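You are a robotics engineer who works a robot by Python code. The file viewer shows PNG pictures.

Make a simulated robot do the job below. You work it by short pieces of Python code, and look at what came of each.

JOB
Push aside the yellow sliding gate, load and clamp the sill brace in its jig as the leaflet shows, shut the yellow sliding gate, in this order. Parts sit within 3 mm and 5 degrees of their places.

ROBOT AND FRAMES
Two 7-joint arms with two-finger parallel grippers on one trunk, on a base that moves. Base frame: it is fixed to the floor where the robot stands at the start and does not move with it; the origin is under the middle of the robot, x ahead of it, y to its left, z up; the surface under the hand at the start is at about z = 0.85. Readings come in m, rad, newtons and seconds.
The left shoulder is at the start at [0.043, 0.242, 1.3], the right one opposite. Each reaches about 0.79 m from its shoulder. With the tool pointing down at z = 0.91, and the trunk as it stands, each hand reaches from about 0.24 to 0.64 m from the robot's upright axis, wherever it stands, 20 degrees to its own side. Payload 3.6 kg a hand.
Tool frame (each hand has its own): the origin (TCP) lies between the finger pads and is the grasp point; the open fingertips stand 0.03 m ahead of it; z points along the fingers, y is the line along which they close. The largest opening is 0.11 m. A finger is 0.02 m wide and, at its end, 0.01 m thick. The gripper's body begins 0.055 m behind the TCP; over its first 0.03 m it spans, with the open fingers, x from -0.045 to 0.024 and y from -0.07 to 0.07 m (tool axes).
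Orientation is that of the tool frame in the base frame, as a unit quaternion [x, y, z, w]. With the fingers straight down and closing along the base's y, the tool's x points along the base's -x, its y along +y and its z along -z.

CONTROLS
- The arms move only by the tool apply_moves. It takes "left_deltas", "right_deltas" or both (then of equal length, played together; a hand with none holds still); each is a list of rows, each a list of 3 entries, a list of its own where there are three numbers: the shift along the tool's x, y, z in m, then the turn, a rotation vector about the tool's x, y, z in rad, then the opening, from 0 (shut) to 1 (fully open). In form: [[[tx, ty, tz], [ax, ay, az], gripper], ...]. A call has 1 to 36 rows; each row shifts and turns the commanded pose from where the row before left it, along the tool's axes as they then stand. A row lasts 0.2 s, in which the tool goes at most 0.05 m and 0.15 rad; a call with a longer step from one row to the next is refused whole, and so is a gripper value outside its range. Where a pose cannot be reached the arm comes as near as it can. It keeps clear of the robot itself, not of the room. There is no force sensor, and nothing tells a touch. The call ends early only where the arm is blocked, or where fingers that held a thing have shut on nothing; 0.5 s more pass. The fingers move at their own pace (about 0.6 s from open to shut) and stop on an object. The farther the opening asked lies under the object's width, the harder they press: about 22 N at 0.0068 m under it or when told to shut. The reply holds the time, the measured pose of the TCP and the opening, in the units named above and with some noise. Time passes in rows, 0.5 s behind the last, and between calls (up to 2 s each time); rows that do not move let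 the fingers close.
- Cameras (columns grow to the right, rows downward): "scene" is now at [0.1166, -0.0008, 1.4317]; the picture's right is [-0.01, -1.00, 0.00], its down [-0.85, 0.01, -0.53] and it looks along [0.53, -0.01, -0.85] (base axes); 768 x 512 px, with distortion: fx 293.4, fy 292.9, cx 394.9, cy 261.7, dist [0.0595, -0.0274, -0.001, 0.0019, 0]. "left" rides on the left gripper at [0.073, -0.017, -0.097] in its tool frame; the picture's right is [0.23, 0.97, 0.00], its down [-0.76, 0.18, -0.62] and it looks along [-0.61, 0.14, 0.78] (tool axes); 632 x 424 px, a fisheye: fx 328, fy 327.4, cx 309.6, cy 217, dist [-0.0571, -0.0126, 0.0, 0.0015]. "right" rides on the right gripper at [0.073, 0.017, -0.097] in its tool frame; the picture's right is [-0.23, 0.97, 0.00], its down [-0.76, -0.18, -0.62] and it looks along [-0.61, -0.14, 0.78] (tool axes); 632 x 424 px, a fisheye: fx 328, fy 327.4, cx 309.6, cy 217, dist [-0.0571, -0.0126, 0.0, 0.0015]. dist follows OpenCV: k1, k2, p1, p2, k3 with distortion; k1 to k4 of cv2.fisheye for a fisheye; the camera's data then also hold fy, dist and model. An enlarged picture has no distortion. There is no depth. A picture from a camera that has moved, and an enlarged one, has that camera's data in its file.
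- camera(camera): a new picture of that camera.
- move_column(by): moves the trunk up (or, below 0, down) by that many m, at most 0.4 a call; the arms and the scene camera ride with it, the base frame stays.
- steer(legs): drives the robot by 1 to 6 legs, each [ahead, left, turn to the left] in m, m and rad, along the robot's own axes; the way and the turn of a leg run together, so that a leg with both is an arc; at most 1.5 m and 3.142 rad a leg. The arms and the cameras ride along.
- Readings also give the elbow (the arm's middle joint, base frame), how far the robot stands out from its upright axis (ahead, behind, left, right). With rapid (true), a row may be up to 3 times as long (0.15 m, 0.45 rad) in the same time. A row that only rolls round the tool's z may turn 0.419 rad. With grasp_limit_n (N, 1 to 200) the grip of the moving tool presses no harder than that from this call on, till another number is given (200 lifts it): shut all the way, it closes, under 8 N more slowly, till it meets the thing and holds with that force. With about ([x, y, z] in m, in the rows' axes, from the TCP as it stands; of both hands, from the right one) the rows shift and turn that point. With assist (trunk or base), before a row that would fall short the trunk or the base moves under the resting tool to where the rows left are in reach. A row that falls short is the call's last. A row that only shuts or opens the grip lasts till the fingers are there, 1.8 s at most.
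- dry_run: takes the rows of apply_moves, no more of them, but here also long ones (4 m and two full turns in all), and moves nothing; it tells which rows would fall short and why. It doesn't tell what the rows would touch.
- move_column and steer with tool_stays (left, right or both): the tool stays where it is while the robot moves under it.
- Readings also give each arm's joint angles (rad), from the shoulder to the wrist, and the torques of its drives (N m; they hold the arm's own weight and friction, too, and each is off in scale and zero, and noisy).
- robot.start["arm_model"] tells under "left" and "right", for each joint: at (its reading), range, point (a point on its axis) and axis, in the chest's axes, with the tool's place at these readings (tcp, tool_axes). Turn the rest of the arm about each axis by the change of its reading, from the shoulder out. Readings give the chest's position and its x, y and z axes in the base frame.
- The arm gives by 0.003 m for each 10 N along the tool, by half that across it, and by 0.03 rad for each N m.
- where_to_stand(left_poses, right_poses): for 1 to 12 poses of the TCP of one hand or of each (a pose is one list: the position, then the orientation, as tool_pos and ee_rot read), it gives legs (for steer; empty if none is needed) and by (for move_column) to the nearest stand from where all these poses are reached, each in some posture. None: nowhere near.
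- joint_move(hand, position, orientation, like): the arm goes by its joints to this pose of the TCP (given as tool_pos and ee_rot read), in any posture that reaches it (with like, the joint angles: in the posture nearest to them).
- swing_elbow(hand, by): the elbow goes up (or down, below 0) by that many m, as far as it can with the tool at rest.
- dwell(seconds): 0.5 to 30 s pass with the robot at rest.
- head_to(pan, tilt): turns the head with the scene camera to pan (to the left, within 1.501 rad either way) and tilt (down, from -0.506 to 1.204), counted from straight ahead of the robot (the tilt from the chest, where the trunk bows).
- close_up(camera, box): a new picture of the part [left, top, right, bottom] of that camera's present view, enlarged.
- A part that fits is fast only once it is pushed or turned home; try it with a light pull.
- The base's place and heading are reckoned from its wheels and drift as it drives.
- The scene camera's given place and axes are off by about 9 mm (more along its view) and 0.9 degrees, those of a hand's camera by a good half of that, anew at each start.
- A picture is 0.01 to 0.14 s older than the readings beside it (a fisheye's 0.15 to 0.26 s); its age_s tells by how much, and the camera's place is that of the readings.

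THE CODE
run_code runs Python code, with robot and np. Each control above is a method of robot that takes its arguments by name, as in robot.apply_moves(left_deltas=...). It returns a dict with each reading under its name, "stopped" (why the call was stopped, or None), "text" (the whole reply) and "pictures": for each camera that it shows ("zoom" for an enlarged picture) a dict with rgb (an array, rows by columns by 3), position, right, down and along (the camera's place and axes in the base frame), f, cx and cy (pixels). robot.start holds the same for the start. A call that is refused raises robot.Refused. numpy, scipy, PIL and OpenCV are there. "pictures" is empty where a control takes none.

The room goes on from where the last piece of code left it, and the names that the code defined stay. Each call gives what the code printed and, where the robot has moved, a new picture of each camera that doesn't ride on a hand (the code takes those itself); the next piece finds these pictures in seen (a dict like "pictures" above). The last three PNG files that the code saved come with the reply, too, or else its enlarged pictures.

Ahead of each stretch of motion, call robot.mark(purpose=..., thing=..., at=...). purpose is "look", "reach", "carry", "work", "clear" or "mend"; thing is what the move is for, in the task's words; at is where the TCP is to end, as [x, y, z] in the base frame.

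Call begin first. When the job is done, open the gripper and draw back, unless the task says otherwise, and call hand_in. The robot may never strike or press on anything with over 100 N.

Request:
begin()

```text
The code runs in /workdir/runs/start0.
clock: 0.0
left_tool_pos: [0.379, 0.3606, 1.306]
left_ee_rot: [-0.001, 1.0, -0.001, 0.0]
left_finger_gap: 0.1101
left_joint angles: [2.52, 1.141, -2.016, 1.857, 2.861, -2.313, 1.545]
left_joint torques: [10.76, -6.99, 5.68, -2.89, -0.06, -0.07, 0.09]
left_elbow: [0.1477, 0.5132, 1.4129]
right_tool_pos: [0.3476, -0.0259, 1.3092]
right_ee_rot: [0.001, 1.0, 0.0, 0.0]
right_finger_gap: 0.1101
right_joint angles: [2.211, 0.309, -1.566, 1.78, -1.655, 1.997, -2.311]
right_joint torques: [12.02, 3.02, 7.55, -6.12, -0.22, 0.06, 0.15]
right_elbow: [0.301, -0.3106, 1.4653]
trunk travel left (down, up): [-0.415, 0.348]
robot x, y, heading: [0.0001, -0.0007, 0.006]
stands out: [0.43, 0.27, 0.587, 0.36]
chest position: [0.0235, -0.0, 1.3011]
chest axes: [[0.9979, 0.0, -0.0649], [0.0, 1.0, -0.0002], [0.0649, 0.0002, 0.9979]]
head pan, tilt: [-0.014, 1.007]
at 0 s; pictures: scene
```

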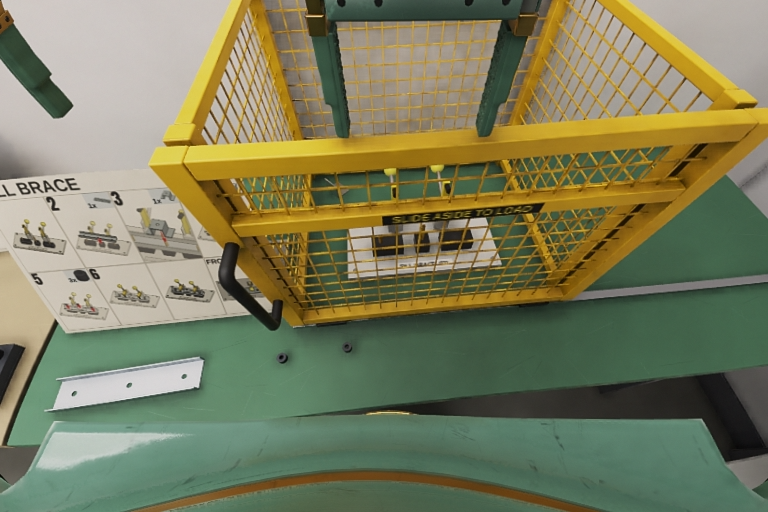

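```python
from PIL import Image
print(robot.start.keys())
print(robot.start['arm_model'])
p=robot.start['pictures']['scene']
print({k:v for k,v in p.items() if k!='rgb'})
def save(p,n):
    Image.fromarray(p['rgb']).save(n)
r=robot.close_up(camera='scene',box=[0,160,270,340]); z=r['pictures']['zoom']; save(z,'a.png'); print({k:v for k,v in z.items() if k!='rgb'}, z['rgb'].shape)
r=robot.camera(camera='left'); save(r['pictures']['left'],'b.png')
r=robot.camera(camera='right'); save(r['pictures']['right'],'c.png')
```

```text
dict_keys(['stopped', 'text', 'clock', 'left_tool_pos', 'left_ee_rot', 'left_finger_gap', 'left_joint angles', 'left_joint torques', 'left_elbow', 'right_tool_pos', 'right_ee_rot', 'right_finger_gap', 'right_joint angles', 'right_joint torques', 'right_elbow', 'trunk travel left (down, up)', 'robot x, y, heading', 'stands out', 'chest position', 'chest axes', 'head pan, tilt', 'pictures', 'arm_model'])
{'left': {'at': [2.5206, 1.14092, -2.01586, 1.85773, 2.8599, -2.31204, 1.54409], 'range': [[-1.15192, 2.96706], [-0.40143, 2.56563], [-2.56563, 2.56563], [0.03491, 2.51327], [-2.86234, 2.86234], [-2.86234, 2.86234], [-3.00197, 3.00197]], 'point': [[0.0195, 0.1735, 0.0003], [0.0195, 0.2415, 0.0003], [0.0421, 0.3266, 0.032], [0.1192, 0.5141, 0.1183], [0.1996, 0.4795, 0.1592], [0.3416, 0.3585, 0.2188], [0.3452, 0.3585, 0.1639]], 'axis': [[0.0, -1.0, -0.0002], [-0.8136, -0.0001, 0.5814], [-0.2423, -0.909, -0.3392], [0.5068, 0.1796, -0.8432], [-0.7249, 0.618, -0.3041], [-0.8964, -0.0244, 0.4425], [-0.0654, 0.0, 0.9979]], 'slides': [False, False, False, False, False, False, False], 'tcp': [0.354, 0.3585, 0.0292], 'tool_axes': [[-0.9979, -0.0015, -0.0653], [-0.0015, 1.0, -0.0001], [0.0654, 0.0, -0.9979]]}, 'right': {'at': [2.21203, 0.30892, -1.56486, 1.78024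, -1.6544, 1.99578, -2.31082], 'range': [[-1.15192, 2.96706], [-0.40143, 2.56563], [-2.56563, 2.56563], [0.03491, 2.51327], [-2.86234, 2.86234], [-2.86234, 2.86234], [-3.00197, 3.00197]], 'point': [[0.0195, -0.1739, 0.0002], [0.0195, -0.2419, 0.0002], [0.0909, -0.2704, 0.0536], [0.2646, -0.309, 0.1835], [0.2948, -0.2202, 0.2069], [0.3097, -0.0253, 0.2194], [0.3133, -0.0253, 0.1646]], 'axis': [[0.0, -1.0, -0.0002], [0.5986, 0.0001, -0.8011], [0.7632, -0.3041, 0.5702], [-0.6, -0.0057, 0.8], [0.0761, 0.995, 0.0642], [-0.6058, 0.5839, -0.5405], [0.0648, 0.0002, -0.9979]], 'slides': [False, False, False, False, False, False, False], 'tcp': [0.322, -0.0253, 0.0298], 'tool_axes': [[-0.9979, -0.0001, -0.0648], [-0.0001, 1.0, 0.0002], [0.0648, 0.0002, -0.9979]]}}
{'position': array([ 1.1660e-01, -8.0000e-04,  1.4317e+00]), 'right': array([-1.340e-02, -9.999e-01,  2.000e-04]), 'down': array([-0.8452,  0.0113, -0.5344]), 'along': array([ 0.5344, -0.0073, -0.8452]), 'f': 293.4, 'cx': 394.9, 'cy': 261.7, 'fy': 292.9, 'dist': array([ 0.0595, -0.0274, -0.001 ,  0.0019,  0.    ]), 'model': 'radial', 'age_s': 0.047}
{'position': array([ 1.1660e-01, -8.0000e-04,  1.4317e+00]), 'right': array([-1.340e-02, -9.999e-01,  2.000e-04]), 'down': array([-0.8452,  0.0113, -0.5344]), 'along': array([ 0.5344, -0.0073, -0.8452]), 'f': 838.1, 'cx': 1120.1, 'cy': 287.6, 'age_s': 0.047} (512, 768, 3)
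at 0 s; pictures: a.png, b.png, c.png
```

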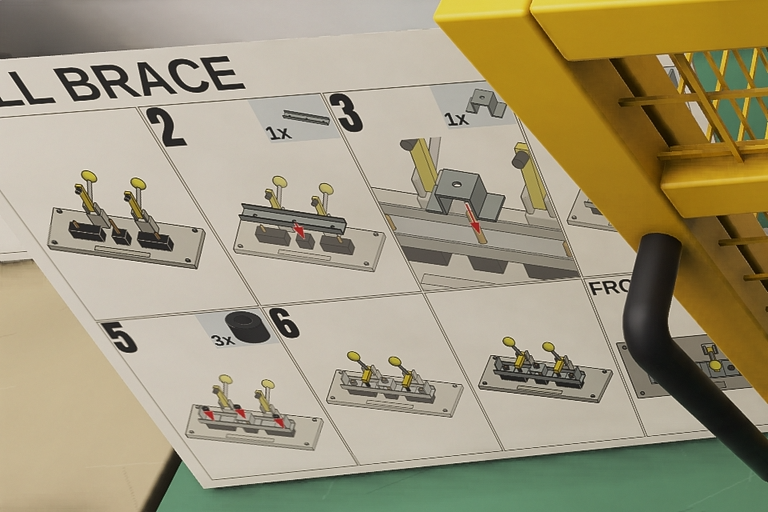

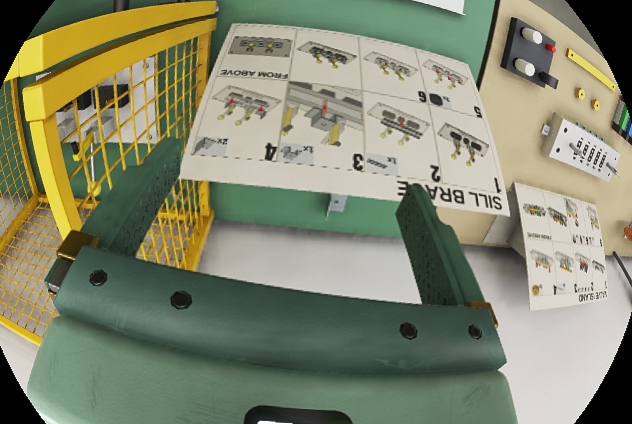

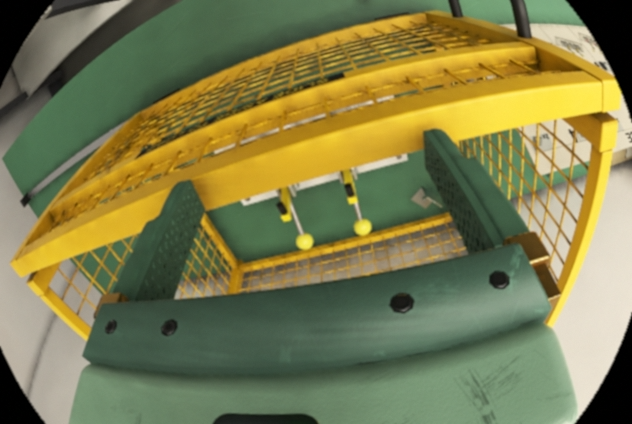

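```python
def zoom(cam,box,n,rot=0):
    r=robot.close_up(camera=cam,box=box); z=r['pictures']['zoom']
    im=Image.fromarray(z['rgb'])
    if rot: im=im.rotate(rot,expand=True)
    im.save(n); return z
z=zoom('left',[170,10,520,230],'a.png',180)
z=zoom('left',[185,70,305,180],'b.png',180)
z=zoom('left',[270,70,380,180],'c.png',180)
```

```text
at 0 s; pictures: a.png, b.png, c.png
```

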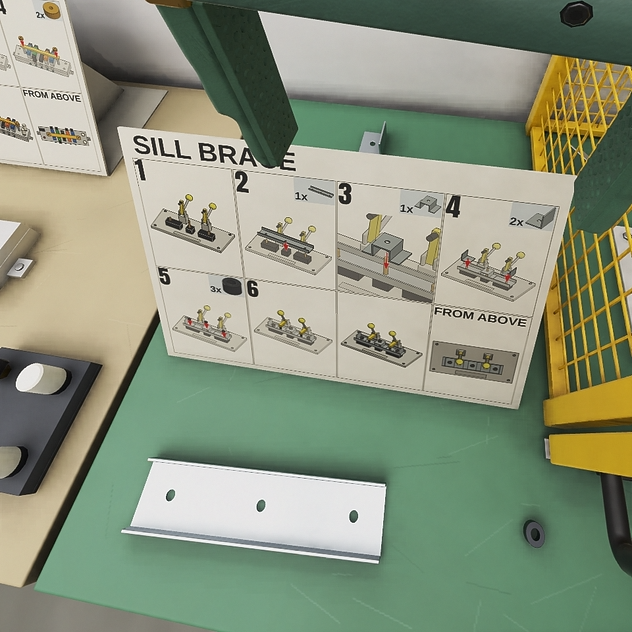

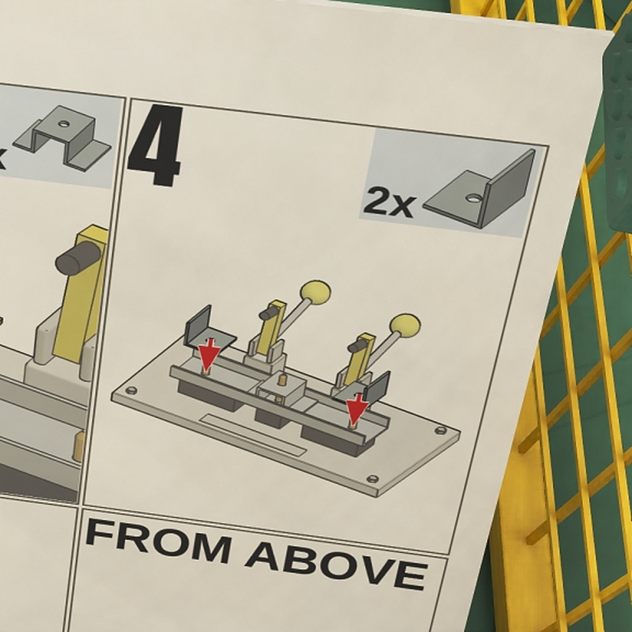

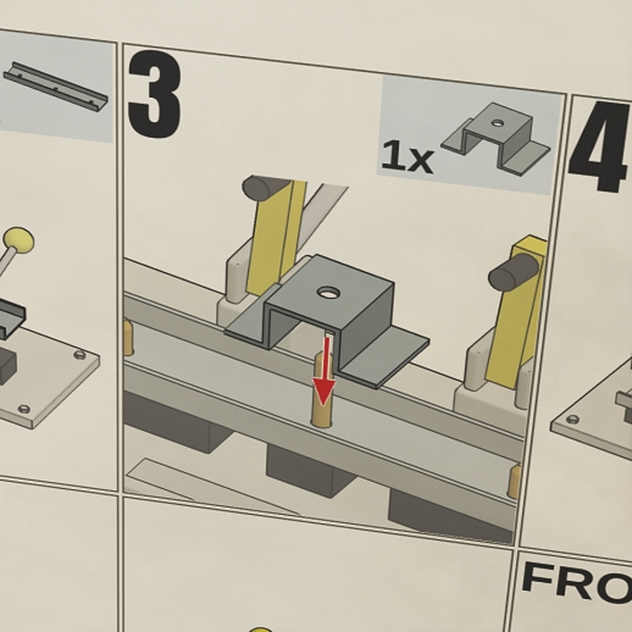

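```python
z=zoom('left',[218,20,300,85],'a.png',180)
z=zoom('left',[292,25,365,85],'b.png',180)
z=zoom('left',[410,45,480,110],'c.png',180)
```

```text
at 0 s; pictures: a.png, b.png, c.png
```

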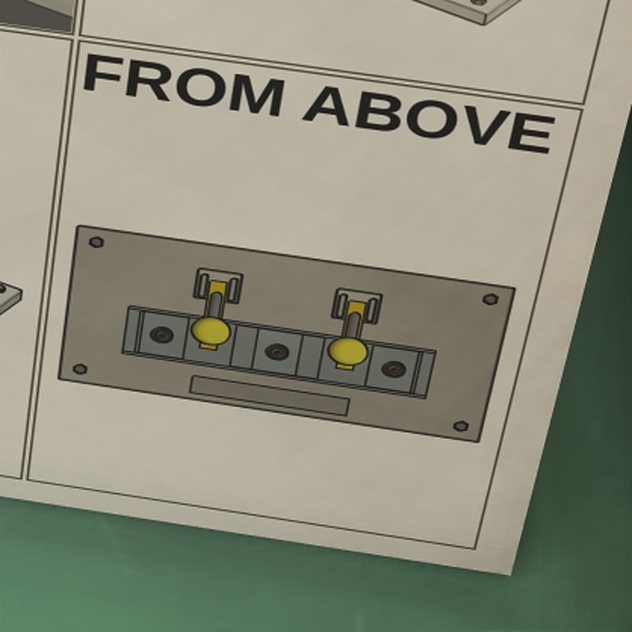

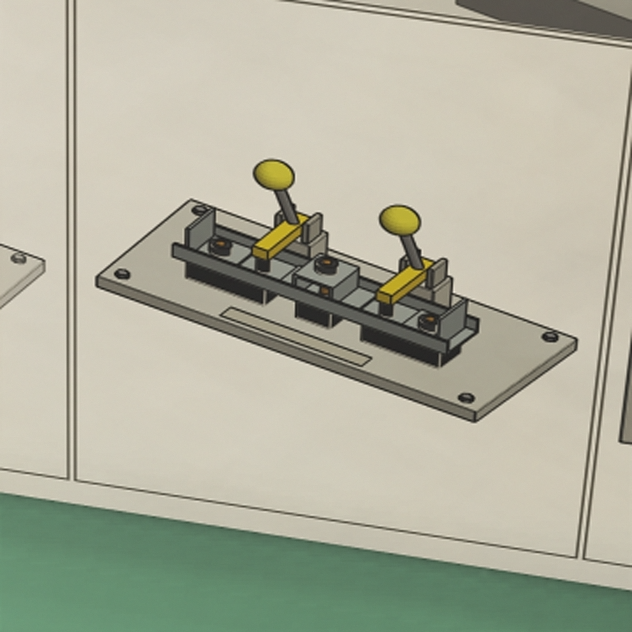

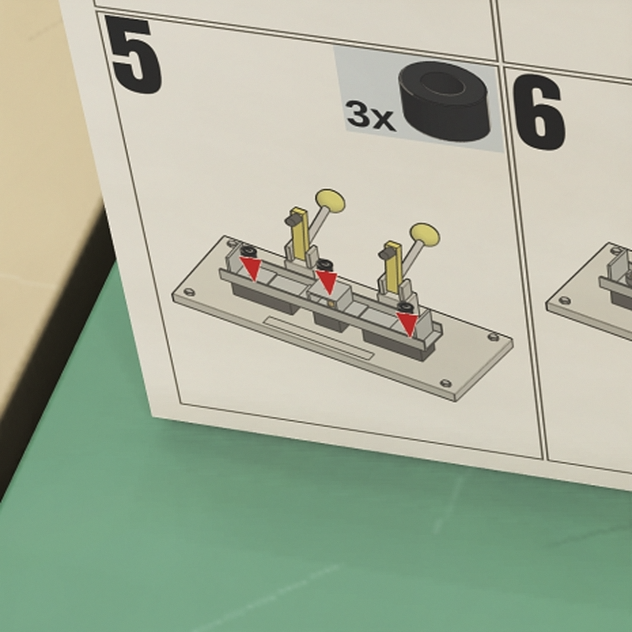

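```python
z=zoom('left',[355,35,425,100],'a.png',180)
z=zoom('left',[360,90,435,160],'b.png',180)
z=zoom('left',[430,105,500,175],'c.png',180)
```

```text
at 0 s; pictures: a.png, b.png, c.png
```

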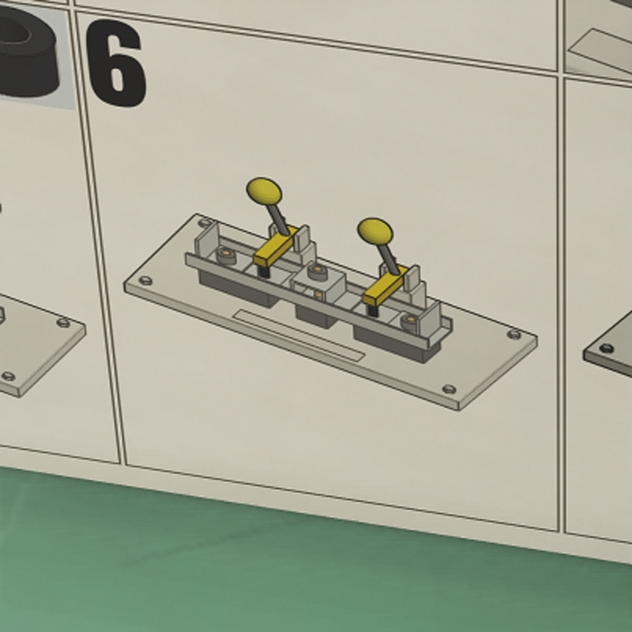

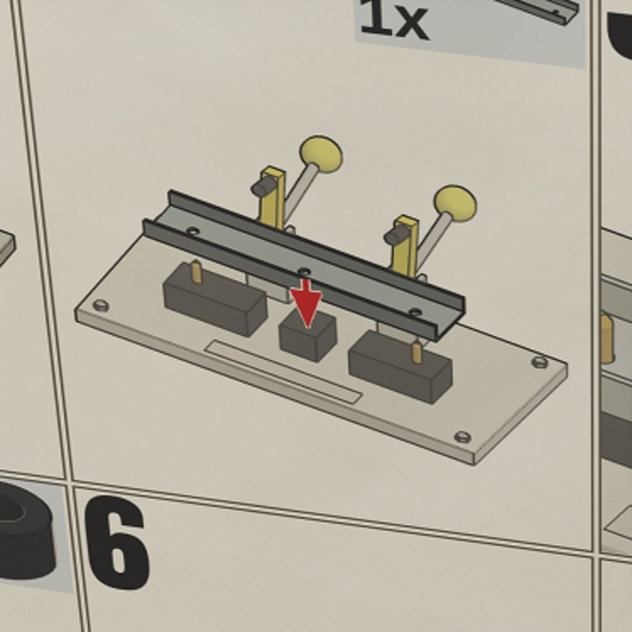

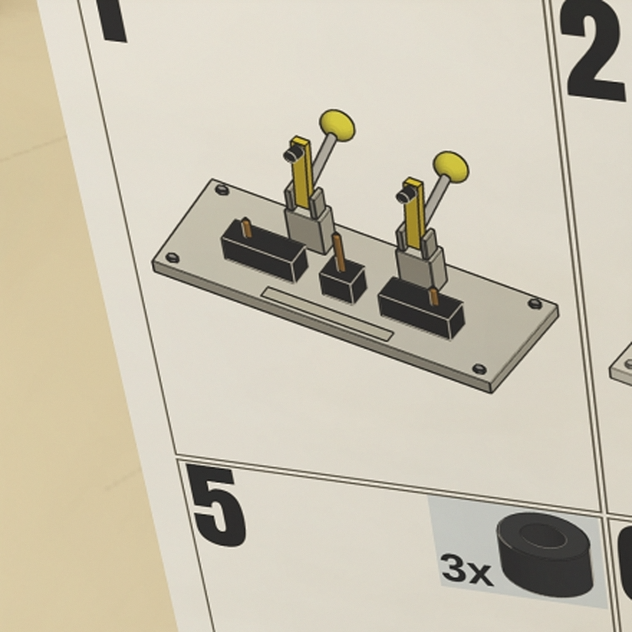

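```python
z=zoom('scene',[300,150,540,310],'a.png')
z=zoom('right',[200,100,480,290],'b.png',180)
z=zoom('left',[200,150,480,280],'c.png',180)
```

```text
at 0 s; pictures: a.png, b.png, c.png
```

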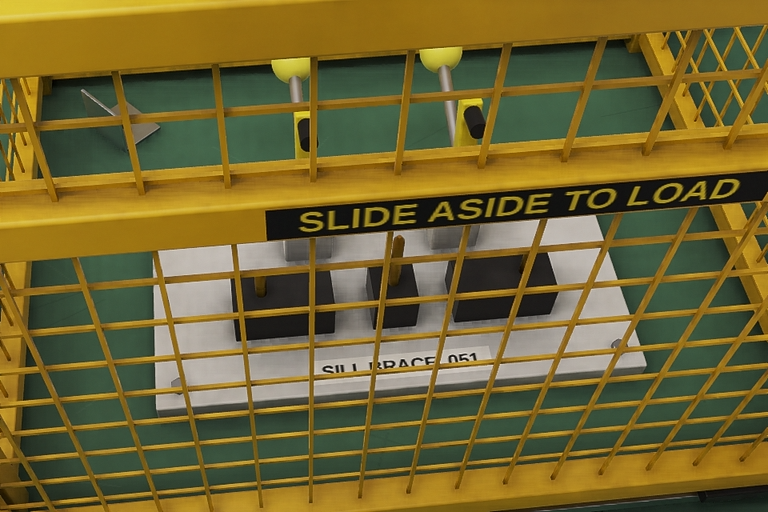

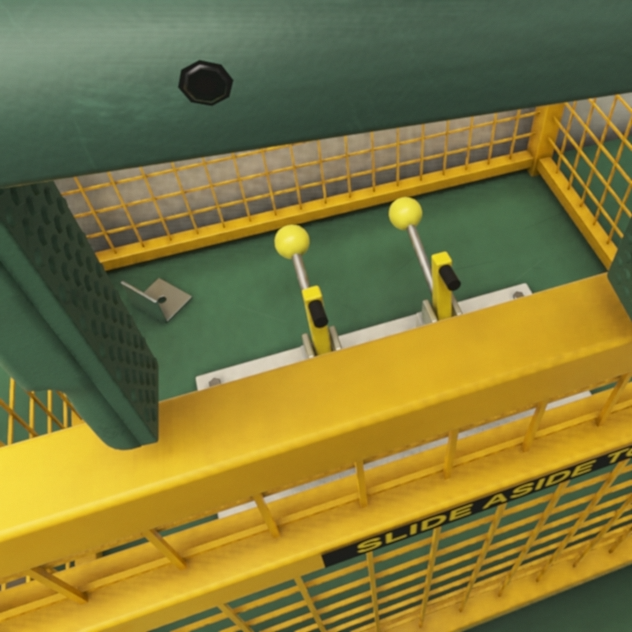

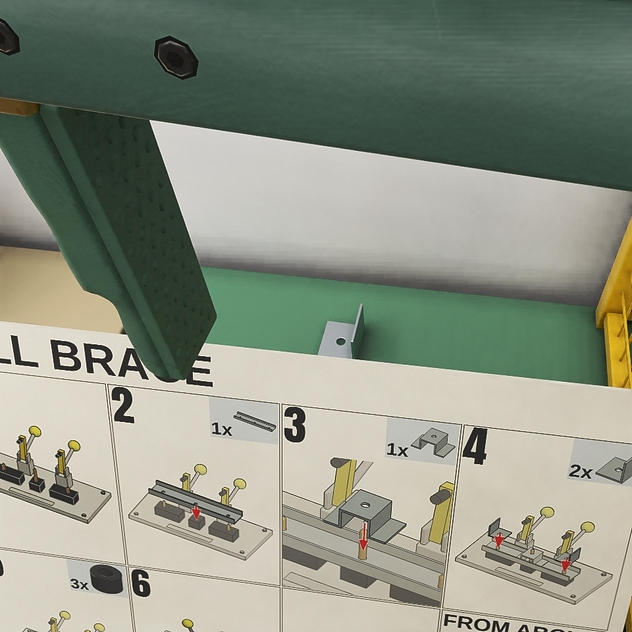

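```python
import cv2
from scipy.spatial.transform import Rotation as Rot
def ray(p,u,v):
    f=p['f']; fy=p.get('fy',f)
    K=np.array([[f,0,p['cx']],[0,fy,p['cy']],[0,0,1.]])
    pt=np.array([[[u,v]]],float)
    if 'dist' in p and p.get('model')=='radial':
        x,y=cv2.undistortPoints(pt,K,np.array(p['dist'],float))[0,0]
    elif 'dist' in p:
        x,y=cv2.fisheye.undistortPoints(pt,K,np.array(p['dist'],float)[:4])[0,0]
    else:
        x,y=(u-p['cx'])/f,(v-p['cy'])/fy
    d=np.array(p['along'])+x*np.array(p['right'])+y*np.array(p['down'])
    return np.array(p['position'],float),d/np.linalg.norm(d)
def onz(p,u,v,z):
    o,d=ray(p,u,v); return o+d*(z-o[2])/d[2]
def proj(p,P):
    P=np.atleast_2d(np.array(P,float))-np.array(p['position'])
    C=np.stack([P@np.array(p['right']),P@np.array(p['down']),P@np.array(p['along'])],1)
    f=p['f']; fy=p.get('fy',f)
    K=np.array([[f,0,p['cx']],[0,fy,p['cy']],[0,0,1.]])
    if 'dist' in p and p.get('model')=='radial':
        return cv2.projectPoints(C,np.zeros(3),np.zeros(3),K,np.array(p['dist'],float))[0][:,0]
    if 'dist' in p:
        return cv2.fisheye.projectPoints(C[:,None],np.zeros(3),np.zeros(3),K,np.array(p['dist'],float)[:4])[0][:,0]
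    return np.stack([f*C[:,0]/C[:,2]+p['cx'],fy*C[:,1]/C[:,2]+p['cy']],1)
def tri(*obs):
    A=np.zeros((3,3));b=np.zeros(3);rs=[]
    for p,u,v in obs:
        o,d=ray(p,u,v);M=np.eye(3)-np.outer(d,d);A+=M;b+=M@o;rs.append((o,M))
    X=np.linalg.solve(A,b)
    return X,[round(float(np.linalg.norm(M@(X-o))),4) for o,M in rs]
np.set_printoptions(precision=4,suppress=True,linewidth=160)
S0=robot.start['pictures']['scene']
L0=robot.camera(camera='left')['pictures']['left']
R0=robot.camera(camera='right')['pictures']['right']
print({k:v for k,v in L0.items() if k!='rgb'})
z1=zoom('scene',[0,300,380,440],'a.png')
z2=zoom('scene',[500,120,768,420],'b.png')
z3=zoom('left',[0,0,260,330],'c.png',180)
```

```text
{'position': array([0.3063, 0.3426, 1.4032]), 'right': array([-0.2269,  0.9739, -0.0011]), 'down': array([0.7616, 0.178 , 0.6231]), 'along': array([ 0.607 ,  0.1405, -0.7822]), 'f': 328.0, 'cx': 309.6, 'cy': 217.0, 'fy': 327.4, 'dist': array([-0.0571, -0.0126,  0.    ,  0.0015]), 'model': 'fisheye', 'age_s': 0.178}
at 0 s; pictures: a.png, b.png, c.png
```

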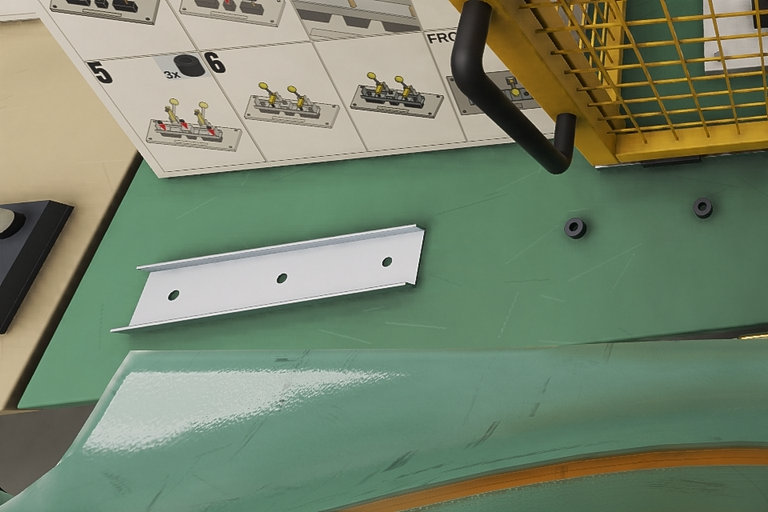

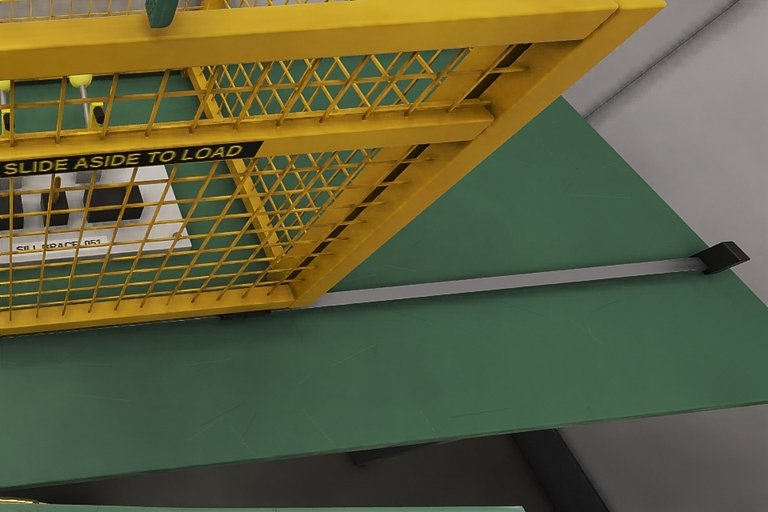

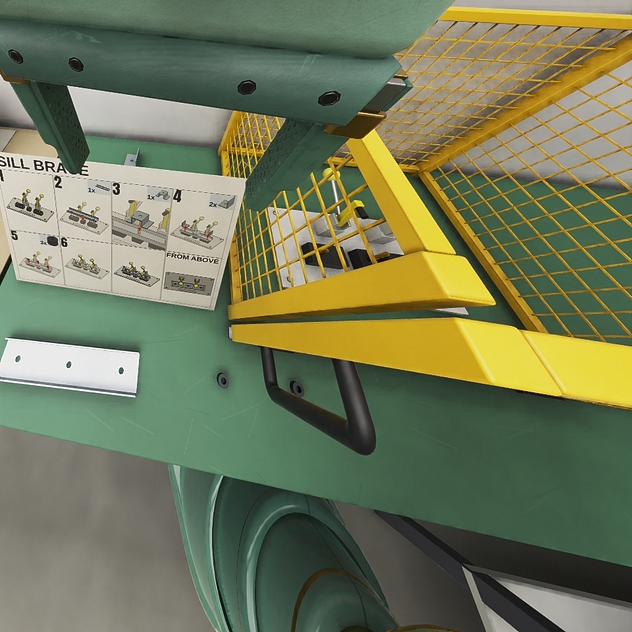

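```python
def fl(p,u,v): # pixel in 180-rotated picture
    h,w=p['rgb'].shape[:2]; return (p,w-1-u,h-1-v)
print('sleeve1',tri((z1,575,227),fl(z3,223,380)))
print('sleeve2',tri((z1,703,207),fl(z3,297,387)))
print('holeR',tri((z1,387,262),fl(z3,122,371)))
print('holeM',tri((z1,282,278),fl(z3,69,364)))
print('holeL',tri((z1,174,295),fl(z3,18,358)))
print('handle top corner',tri((z1,464,62),fl(z3,362,440)))
print('handle bottom corner',tri((z1,560,163),fl(z3,274,392)))
print('gate bottom-left front',tri((z1,597,166),fl(z3,232,341)))
print('gate top-left front',tri((S0,150,164),fl(z3,490,385)))
for n,uv in dict(gbl=(296,326),gbr=(573,300),tableFL=(8,445),leafBL=(67,333)).items(): print(n,onz(S0,*uv,0.85))
print('rail',onz(z2,320,300,0.855),onz(z2,700,265,0.855))
print('tab front',onz(z2,0,487,0.85),onz(z2,768,402,0.85),'back right',onz(z2,563,97,0.85))
print('angle behind leaflet',onz(L0,338,202,0.85), 'leaflet top', )
print('angle in cage',onz(R0,422,197,0.85))
print('cage back right',onz(R0,238,262,0.85))
```

```text
sleeve1 (array([0.2664, 0.2076, 0.8663]), [0.0024, 0.0024])
sleeve2 (array([0.2852, 0.0873, 0.8644]), [0.0032, 0.0032])
holeR (array([0.2377, 0.3766, 0.8629]), [0.0025, 0.0025])
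holeM (array([0.225 , 0.4699, 0.8601]), [0.0021, 0.0021])
holeL (array([0.2117, 0.562 , 0.8591]), [0.0019, 0.0019])
handle top corner (array([0.2805, 0.1818, 1.151 ]), [0.0002, 0.0002])
handle bottom corner (array([0.2799, 0.1794, 0.9994]), [0.0018, 0.0018])
gate bottom-left front (array([0.3221, 0.1947, 0.8746]), [0.0009, 0.0009])
gate top-left front (array([0.3201, 0.1976, 1.2658]), [0.001, 0.001])
gbl [0.331  0.1989 0.85  ]
gbr [ 0.3826 -0.3828  0.85  ]
tableFL [0.1255 0.6535 0.85  ]
leafBL [0.3245 0.6485 0.85  ]
rail [ 0.3893 -0.3942  0.855 ] [ 0.4328 -0.9059  0.855 ]
tab front [0.1835 0.0065 0.85  ] [ 0.2588 -0.8592  0.85  ] back right [ 0.7533 -0.9233  0.85  ]
angle behind leaflet [0.683  0.4906 0.85  ] leaflet top
angle in cage [0.7075 0.1414 0.85  ]
cage back right [ 0.8069 -0.317   0.85  ]
at 0 s; pictures: none, as the robot has not moved
```

```python
z=zoom('left',[450,0,632,330],'a.png',180)
z=zoom('scene',[490,130,740,300],'b.png')
z=zoom('right',[460,20,632,260],'c.png',180)
```

```text
at 0 s; pictures: a.png, b.png, c.png
```

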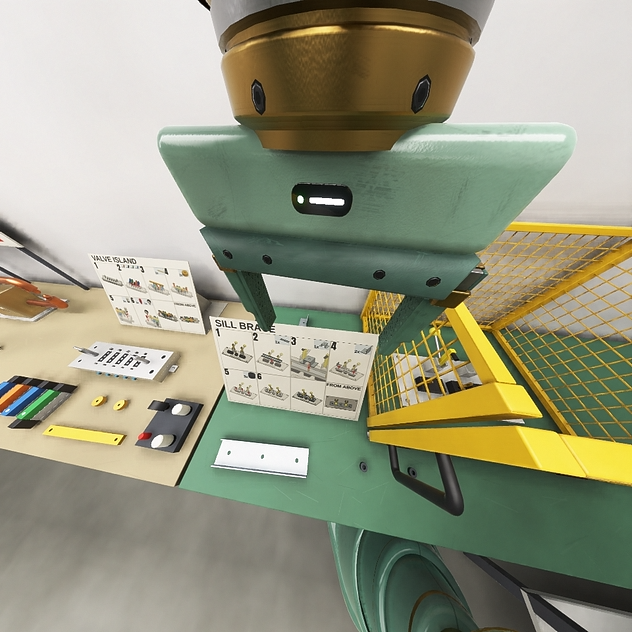

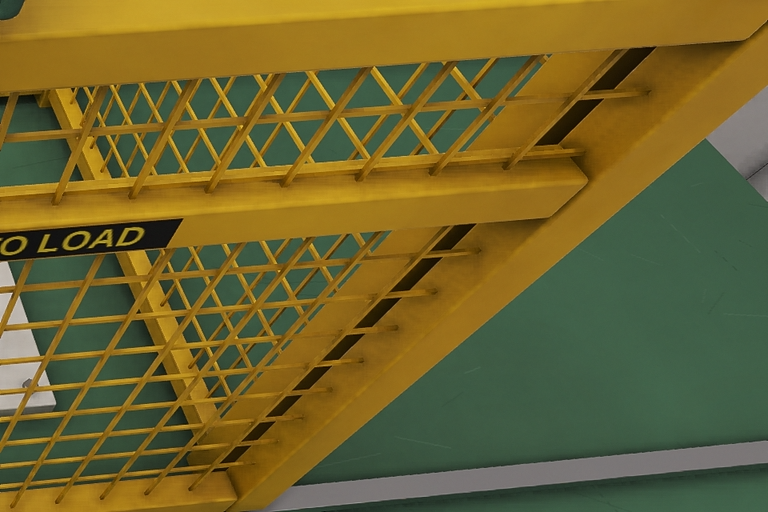

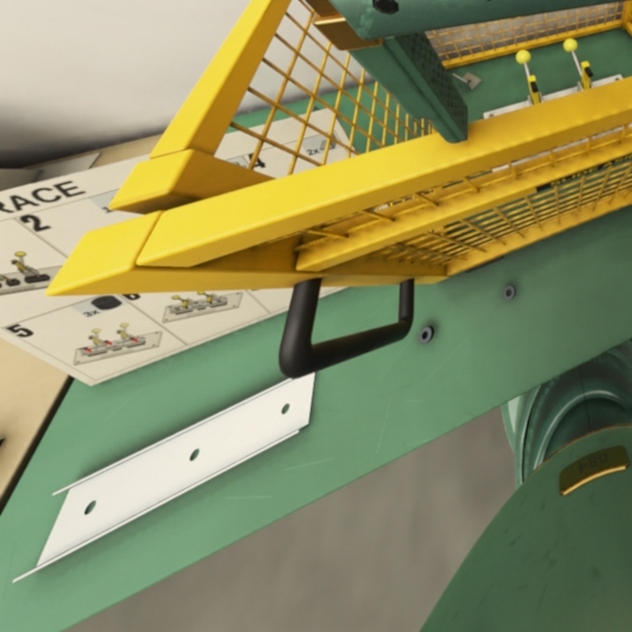

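```python
AM=robot.start['arm_model']
ST=dict(robot.start)
def upd(r):
    for k,v in r.items():
        if k not in('pictures',): ST[k]=v
    return r
def pose(h): return np.array(ST[h+'_tool_pos'],float),Rot.from_quat(ST[h+'_ee_rot'])
def fk(h,q,st=None):
    st=st or ST
    m=AM[h];R=np.eye(3);t=np.zeros(3);pts=[];axs=[]
    for i in range(7):
        p=R@np.array(m['point'][i])+t; a=R@np.array(m['axis'][i]);a/=np.linalg.norm(a)
        pts.append(p);axs.append(a)
        Ri=Rot.from_rotvec(a*(q[i]-m['at'][i])).as_matrix()
        R=Ri@R; t=Ri@(t-p)+p
    tcp=R@np.array(m['tcp'])+t; Rt=R@np.array(m['tool_axes']).T
    C=np.array(st['chest axes']).T;c=np.array(st['chest position'])
    return np.array(pts)@C.T+c, C@tcp+c, C@Rt, np.array(axs)@C.T
for h in('left','right'):
    P,t,R,_=fk(h,ST[h+'_joint angles']);print(P,t,R)
DOWN=Rot.from_quat([0,1,0,0])
def ori(yaw=0,pitch=0,roll=0):
    # tool down, fingers tipped forward by pitch, sideways by roll, then yawed
    return Rot.from_euler('z',yaw)*Rot.from_euler('x',roll)*Rot.from_euler('y',-pitch)*DOWN
def rel(p0,R0,p1,R1,g):
    return [list(map(float,R0.inv().apply(np.array(p1)-p0))),list(map(float,(R0.inv()*R1).as_rotvec())),float(g)]
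p,R=pose('right')
W=[([0.25,0.18,1.32],ori(0.09,0.6)),([0.28,0.18,1.14],ori(0.09,0.6)),([0.33,-0.35,1.14],ori(0.09,0.6))]
rows=[]
for p1,R1 in W: rows.append(rel(p,R,p1,R1,1));p,R=np.array(p1),R1
d=robot.dry_run(right_deltas=rows);print(d)
for pit in (0.6,0.9,1.2):
    q=list(ori(0.09,pit).as_quat())
    print(robot.where_to_stand(right_poses=[[0.28,0.18,1.12]+q,[0.305,-0.09,1.12]+q,[0.33,-0.35,1.12]+q])['text'])
    print(robot.where_to_stand(left_poses=[[0.28,0.18,1.12]+q,[0.305,-0.09,1.12]+q,[0.33,-0.35,1.12]+q])['text'])
```

```text
[[0.043  0.1735 1.3001]
 [0.043  0.2415 1.3001]
 [0.0676 0.3266 1.3302]
 [0.1502 0.5141 1.4112]
 [0.2331 0.4796 1.4468]
 [0.3788 0.3588 1.497 ]
 [0.3788 0.3587 1.442 ]] [0.3786 0.3587 1.307 ] [[-1.     -0.0024 -0.0008]
 [-0.0024  1.     -0.0005]
 [ 0.0009 -0.0005 -1.    ]]
[[ 0.043  -0.1739  1.3001]
 [ 0.043  -0.2419  1.3001]
 [ 0.1177 -0.2704  1.3487]
 [ 0.2996 -0.309   1.4668]
 [ 0.3314 -0.2202  1.4881]
 [ 0.3473 -0.0253  1.4994]
 [ 0.3472 -0.0254  1.4445]] [ 0.3469 -0.0256  1.3094] [[-1.      0.0012 -0.0016]
 [ 0.0012  1.     -0.0016]
 [ 0.0016 -0.0016 -1.    ]]
{'stopped': None, 'text': 'right hand would fall short: row 2, 3 (row 2: joint 2 at its end (1 is at the shoulder); short by 0.091 m and 0.017 rad; the last pose is in reach with the trunk moved by 0.1 m; with assist the robot looks for a place from which the rows are in reach)', 'right hand would fall short': 'row 2, 3 (row 2: joint 2 at its end (1 is at the shoulder); short by 0.091 m and 0.017 rad; the last pose is in reach with the trunk moved by 0.1 m; with assist the robot looks for a place from which the rows are in reach)', 'pictures': {}}
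legs: [[-0.075, 0.0, 0.0]]
by: 0.0
legs: [[-0.075, -0.225, 0.0]]
by: 0.0
legs: [[-0.075, 0.0, 0.0]]
by: 0.1
legs: [[-0.15, -0.225, 0.0]]
by: 0.0
legs: [[-0.15, 0.075, 0.0]]
by: 0.0
legs: [[-0.15, -0.225, 0.0]]
by: 0.0
at 0 s; pictures: scene
```

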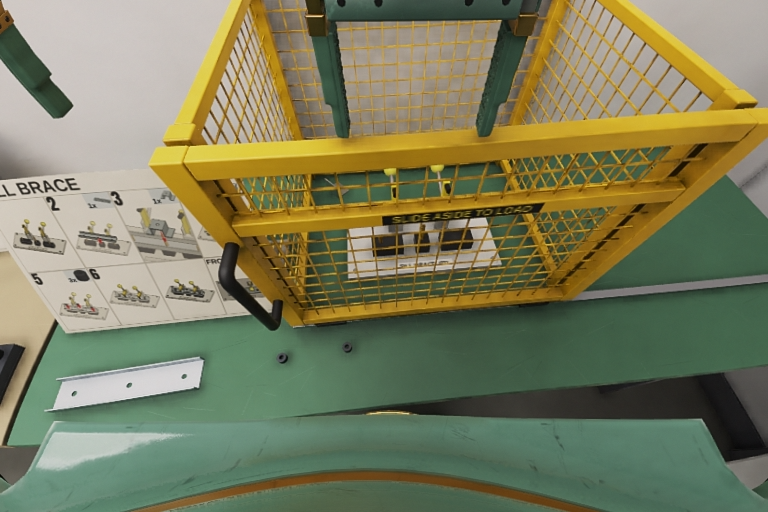

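```python
za=zoom('scene',[190,230,330,340],'a.png')
zb=zoom('right',[400,0,600,110],'b.png',180)
zc=zoom('left',[60,0,260,80],'c.png',180)
print('leaflet BL',tri((S0,67,333),(L0,478,53)))
zl=robot.close_up(camera='left',box=[170,10,520,230])['pictures']['zoom']
zs=robot.close_up(camera='scene',box=[0,160,270,340])['pictures']['zoom']
A=tri((zs,205,488),fl(zl,167,355));B=tri((zs,322,94),fl(zl,336,181));C=tri((zs,138,106),fl(zl,234,170));D=tri((zs,503,450),fl(zl,424,388))
print(A,B,C,D)
n=np.cross(B[0]-A[0],C[0]-D[0]);n/=np.linalg.norm(n)
for uv in((118,128),(574,177),(518,408)):
    o,d=ray(*fl(zl,*uv));print(o+d*((A[0]-o)@n)/(d@n))
def hyp(h,W,base,g=1):
    # dry-run as if base stood at base=(x,y,th)
    bx,by,bt=ST['robot x, y, heading']
    Rb=Rot.from_euler('z',bt-base[2])
    p,R=pose(h);rows=[]
    for p1,R1 in W:
        p1=Rb.apply(np.array(p1)-[base[0],base[1],0])+[bx,by,0];R1=Rb*R1
        rows.append(rel(p,R,p1,R1,g));p,R=p1,R1
    return robot.dry_run(**{h+'_deltas':rows})['text']
for base in((-0.15,0.0,0.09),(-0.15,0.08,0.09),(-0.2,0.05,0.09)):
  for pit in(0.7,0.9):
    W=[([0.22,0.175,1.19],ori(0.09,pit)),([0.28,0.18,1.12],ori(0.09,pit)),([0.33,-0.37,1.12],ori(0.09,pit)),([0.27,-0.375,1.18],ori(0.09,pit))]
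    print(base,pit,hyp('right',W,base))
```

```text
leaflet BL (array([0.3038, 0.6264, 0.8814]), [0.0144, 0.0144])
(array([0.3206, 0.6366, 0.8607]), [0.0006, 0.0006]) (array([0.4701, 0.4451, 1.09  ]), [0.0018, 0.0018]) (array([0.4589, 0.5388, 1.0926]), [0.0015, 0.0015]) (array([0.3236, 0.3429, 0.9763]), [0.0252, 0.0252])
[0.4979 0.7104 1.0582]
[0.4823 0.256  1.1515]
[0.35  0.254 0.991]
(-0.15, 0.0, 0.09) 0.7 every row is in reach
(-0.15, 0.0, 0.09) 0.9 right hand would fall short: row 3, 4 (row 3: joint 3, 5 at its end (1 is at the shoulder); short by 0.277 m and 0.017 rad; another posture of the arm reaches the last pose; with assist the robot looks for a place from which the rows are in reach)
(-0.15, 0.08, 0.09) 0.7 every row is in reach
(-0.15, 0.08, 0.09) 0.9 right hand would fall short: row 3, 4 (row 3: joint 3, 5 at its end (1 is at the shoulder); short by 0.368 m and 0.0 rad; another posture of the arm reaches the last pose; with assist the robot looks for a place from which the rows are in reach)
(-0.2, 0.05, 0.09) 0.7 every row is in reach
(-0.2, 0.05, 0.09) 0.9 right hand would fall short: row 3 (row 3: joint 3, 5 at its end (1 is at the shoulder); short by 0.31 m and 0.0 rad; another posture of the arm reaches the last pose; with assist the robot looks for a place from which the rows are in reach)
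at 0 s; pictures: scene, a.png, b.png, c.png
```

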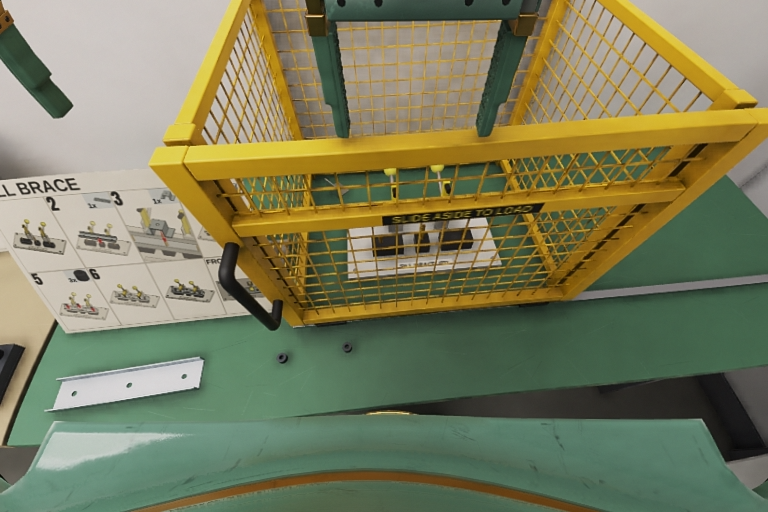

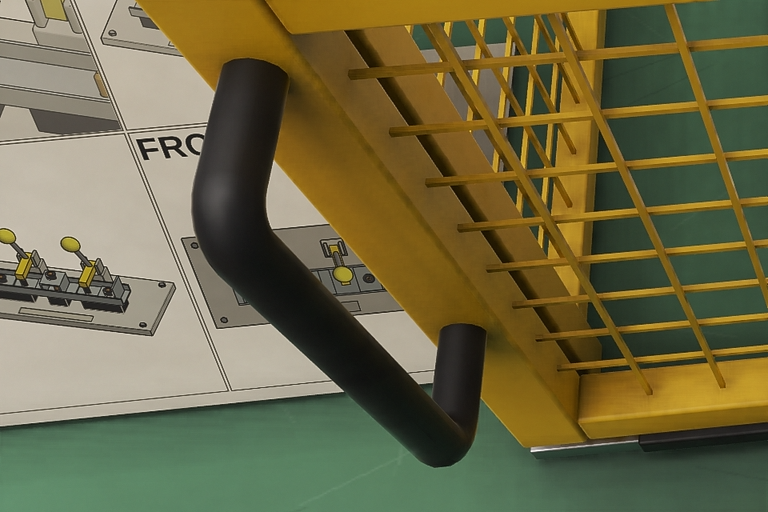

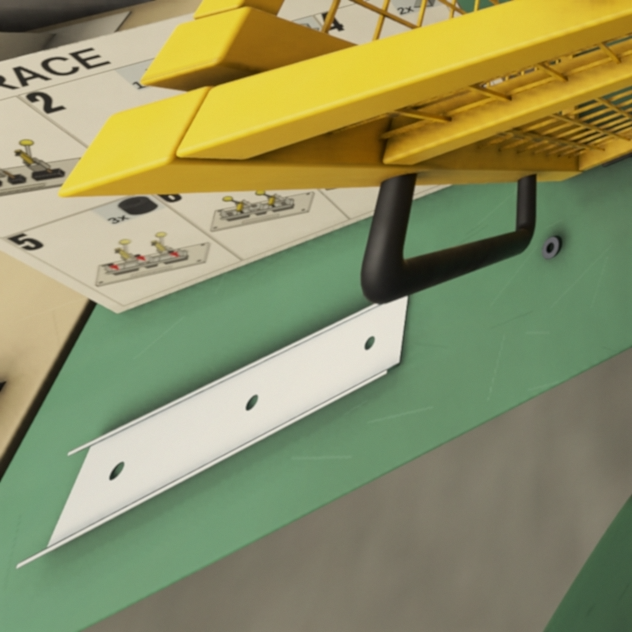

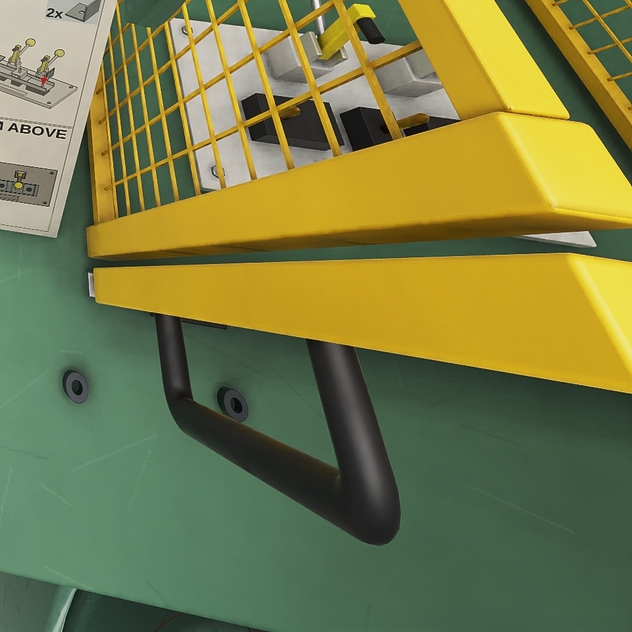

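```python
from scipy.spatial.transform import Slerp
GR={'left':1.0,'right':1.0}
CMD={}
def show(r,h=None):
    upd(r)
    print('t',r.get('clock'),'stopped',r['stopped'],'base',r.get('robot x, y, heading'),'chest',r.get('chest position'))
    for k in ([h] if h else ('left','right')):
        e=(Rot.from_quat(r[k+'_ee_rot'])*DOWN.inv()).as_euler('yxz')
        print(' ',k,r[k+'_tool_pos'],'yaw,pitch,roll',np.array([e[2],-e[0],e[1]]),'gap',r[k+'_finger_gap'],'elbow',r[k+'_elbow'],'\n    q',r[k+'_joint angles'],'tq',r[k+'_joint torques'])
    return r
def plan(h,W,v=0.045,w=0.14,blend=0.04,start=None,ease=True,n=None):
    """W: list of (pos,Rot,grip). returns list of (pos,Rot,grip) samples on a rounded path"""
    p0,R0=start or CMD.get(h) or pose(h)
    Ps=[p0];Rs=[R0];Gs=[GR[h]]
    for p,R,g in W:
        Ps.append(np.array(p,float) if p is not None else Ps[-1]);Rs.append(R if R is not None else Rs[-1]);Gs.append(g if g is not None else Gs[-1])
    T=[0]
    for i in range(1,len(Ps)):
        T.append(T[-1]+max(np.linalg.norm(Ps[i]-Ps[i-1])/v,(Rs[i-1].inv()*Rs[i]).magnitude()/w,1e-3))
    T=np.array(T);Ps=np.array(Ps);sl=Slerp(T,Rot.concatenate(Rs))
    lin=lambda t:np.array([np.interp(t,T,Ps[:,k]) for k in range(3)])
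    def pos(t):
        for i in range(1,len(T)-1):
            b=min(blend/v,(T[i]-T[i-1])/2,(T[i+1]-T[i])/2)
            if b>0 and abs(t-T[i])<b:
                s=(t-T[i]+b)/(2*b);return (1-s)**2*lin(T[i]-b)+2*s*(1-s)*Ps[i]+s*s*lin(T[i]+b)
        return lin(t)
    L=T[-1]
    if ease and L>1.5:
        N=n or int(np.ceil(L+1.0));wt=np.ones(N);wt[0]=0.55;wt[-1]=0.45
    else:
        N=n or int(np.ceil(L-1e-6));wt=np.ones(max(N,1))
    ts=np.minimum(np.cumsum(wt)/wt.sum()*L,L)
    return (p0,R0),[(pos(t),sl(t),float(np.interp(t,T,Gs))) for t in ts]
def torows(pl):
    (p,R),S=pl;rows=[]
    for p1,R1,g in S: rows.append(rel(p,R,p1,R1,g));p,R=p1,R1
    return rows
def dry(h,W,**k):
    rows=torows(plan(h,W,**k));t=robot.dry_run(**{h+'_deltas':rows[:36]})['text'];print(len(rows),'rows:',t);return t=='every row is in reach'
def go(h,W,extra={},check=True,**k):
    pl=plan(h,W,**k);rows=torows(pl)
    if check:
        t=robot.dry_run(**{h+'_deltas':rows[:36]})['text']
        if t!='every row is in reach': raise RuntimeError(t)
    for i in range(0,len(rows),36):
        r=robot.apply_moves(**{h+'_deltas':rows[i:i+36]},**extra)
        if r['stopped']: break
    show(r,h);GR[h]=pl[1][-1][2]
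    pe,Re,_=pl[1][-1];pm,Rm=pose(h)
    print('  err',pm-pe,(Rm*Re.inv()).as_rotvec())
    if r['stopped'] or np.linalg.norm(pm-pe)>0.015: CMD.pop(h,None);print(r['text'])
    else: CMD[h]=(pe,Re)
    return r
def grip(h,g,n=1,**extra):
    r=robot.apply_moves(**{h+'_deltas':[[[0,0,0],[0,0,0],float(g)]]*n},**extra);GR[h]=g;return show(r,h)
def drive(x,y,th,**k):
    bx,by,bt=ST['robot x, y, heading'];d=th-bt
    v=Rot.from_euler('z',-(bt+d/2)).apply([x-bx,y-by,0])
    r=robot.steer(legs=[[float(v[0]),float(v[1]),float(d)]],**k);CMD.clear();return show(r)
def cam(c,n=None,rot=None):
    p=robot.camera(camera=c)['pictures'][c]
    if n:
        im=Image.fromarray(p['rgb'])
        if c!='scene': im=im.rotate(180)
        im.save(n)
    return p
robot.mark(purpose='reach',thing='yellow sliding gate',at=[0.278,0.18,1.11])
r=drive(-0.15,0.03,0.09)
print(r['text'])
L1=cam('left','a.png');R1=cam('right','b.png')
```

```text
t 1.8 stopped None base [-0.1544, 0.0324, 0.082] chest [-0.1301, 0.0344, 1.3017]
  left [0.1957, 0.42, 1.3066] yaw,pitch,roll [ 0.08   -0.002   0.0001] gap 0.1101 elbow [-0.0408, 0.556, 1.412] 
    q [2.522, 1.14, -2.016, 1.857, 2.861, -2.313, 1.545] tq [10.85, -6.73, 5.64, -2.64, -0.16, 0.0, 0.08]
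  right [0.1947, 0.0353, 1.3095] yaw,pitch,roll [ 0.078  -0.0001 -0.002 ] gap 0.1101 elbow [0.1679, -0.2514, 1.4693] 
    q [2.211, 0.309, -1.566, 1.78, -1.655, 1.997, -2.311] tq [11.97, 3.59, 7.54, -5.77, -0.34, -0.06, 0.15]
clock: 1.8
left_tool_pos: [0.1957, 0.42, 1.3066]
left_ee_rot: [-0.04, 0.999, 0.0, -0.001]
left_finger_gap: 0.1101
left_joint angles: [2.522, 1.14, -2.016, 1.857, 2.861, -2.313, 1.545]
left_joint torques: [10.85, -6.73, 5.64, -2.64, -0.16, 0.0, 0.08]
left_elbow: [-0.0408, 0.556, 1.412]
right_tool_pos: [0.1947, 0.0353, 1.3095]
right_ee_rot: [-0.039, 0.999, -0.001, 0.0]
right_finger_gap: 0.1101
right_joint angles: [2.211, 0.309, -1.566, 1.78, -1.655, 1.997, -2.311]
right_joint torques: [11.97, 3.59, 7.54, -5.77, -0.34, -0.06, 0.15]
right_elbow: [0.1679, -0.2514, 1.4693]
trunk travel left (down, up): [-0.415, 0.348]
robot x, y, heading: [-0.1544, 0.0324, 0.082]
stands out: [0.429, 0.307, 0.587, 0.359]
chest position: [-0.1301, 0.0344, 1.3017]
chest axes: [[0.9949, 0.0786, -0.0638], [-0.0787, 0.9969, -0.0005], [0.0636, 0.0055, 0.998]]
head pan, tilt: [-0.014, 1.007]
at 2 s; pictures: scene, a.png, b.png
```

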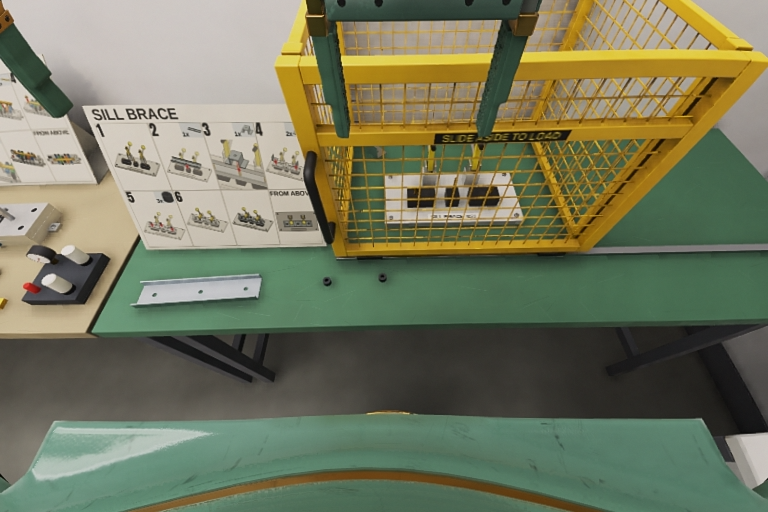

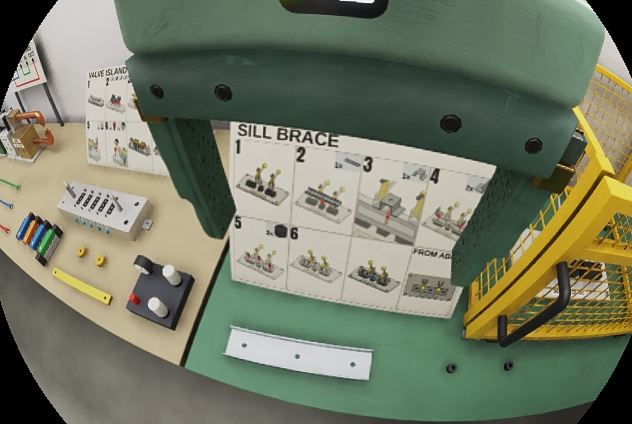

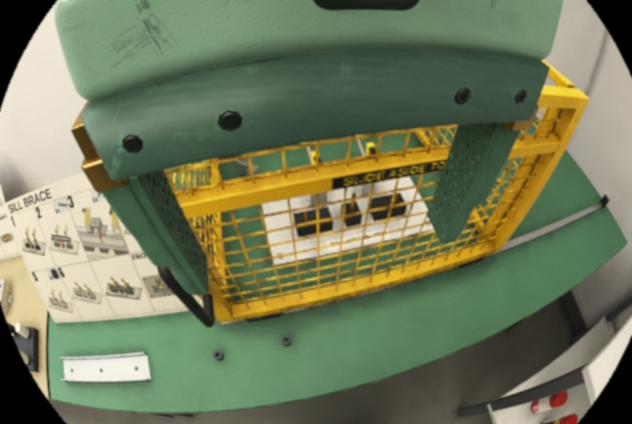

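```python
S1=seen['scene']
za1=zoom('scene',[250,130,430,300],'a.png')
zb1=zoom('right',[631-300,423-380,631-140,423-240],'b.png',180)
zc1=zoom('scene',[520,150,768,340],'c.png')
```

```text
at 2 s; pictures: a.png, b.png, c.png
```

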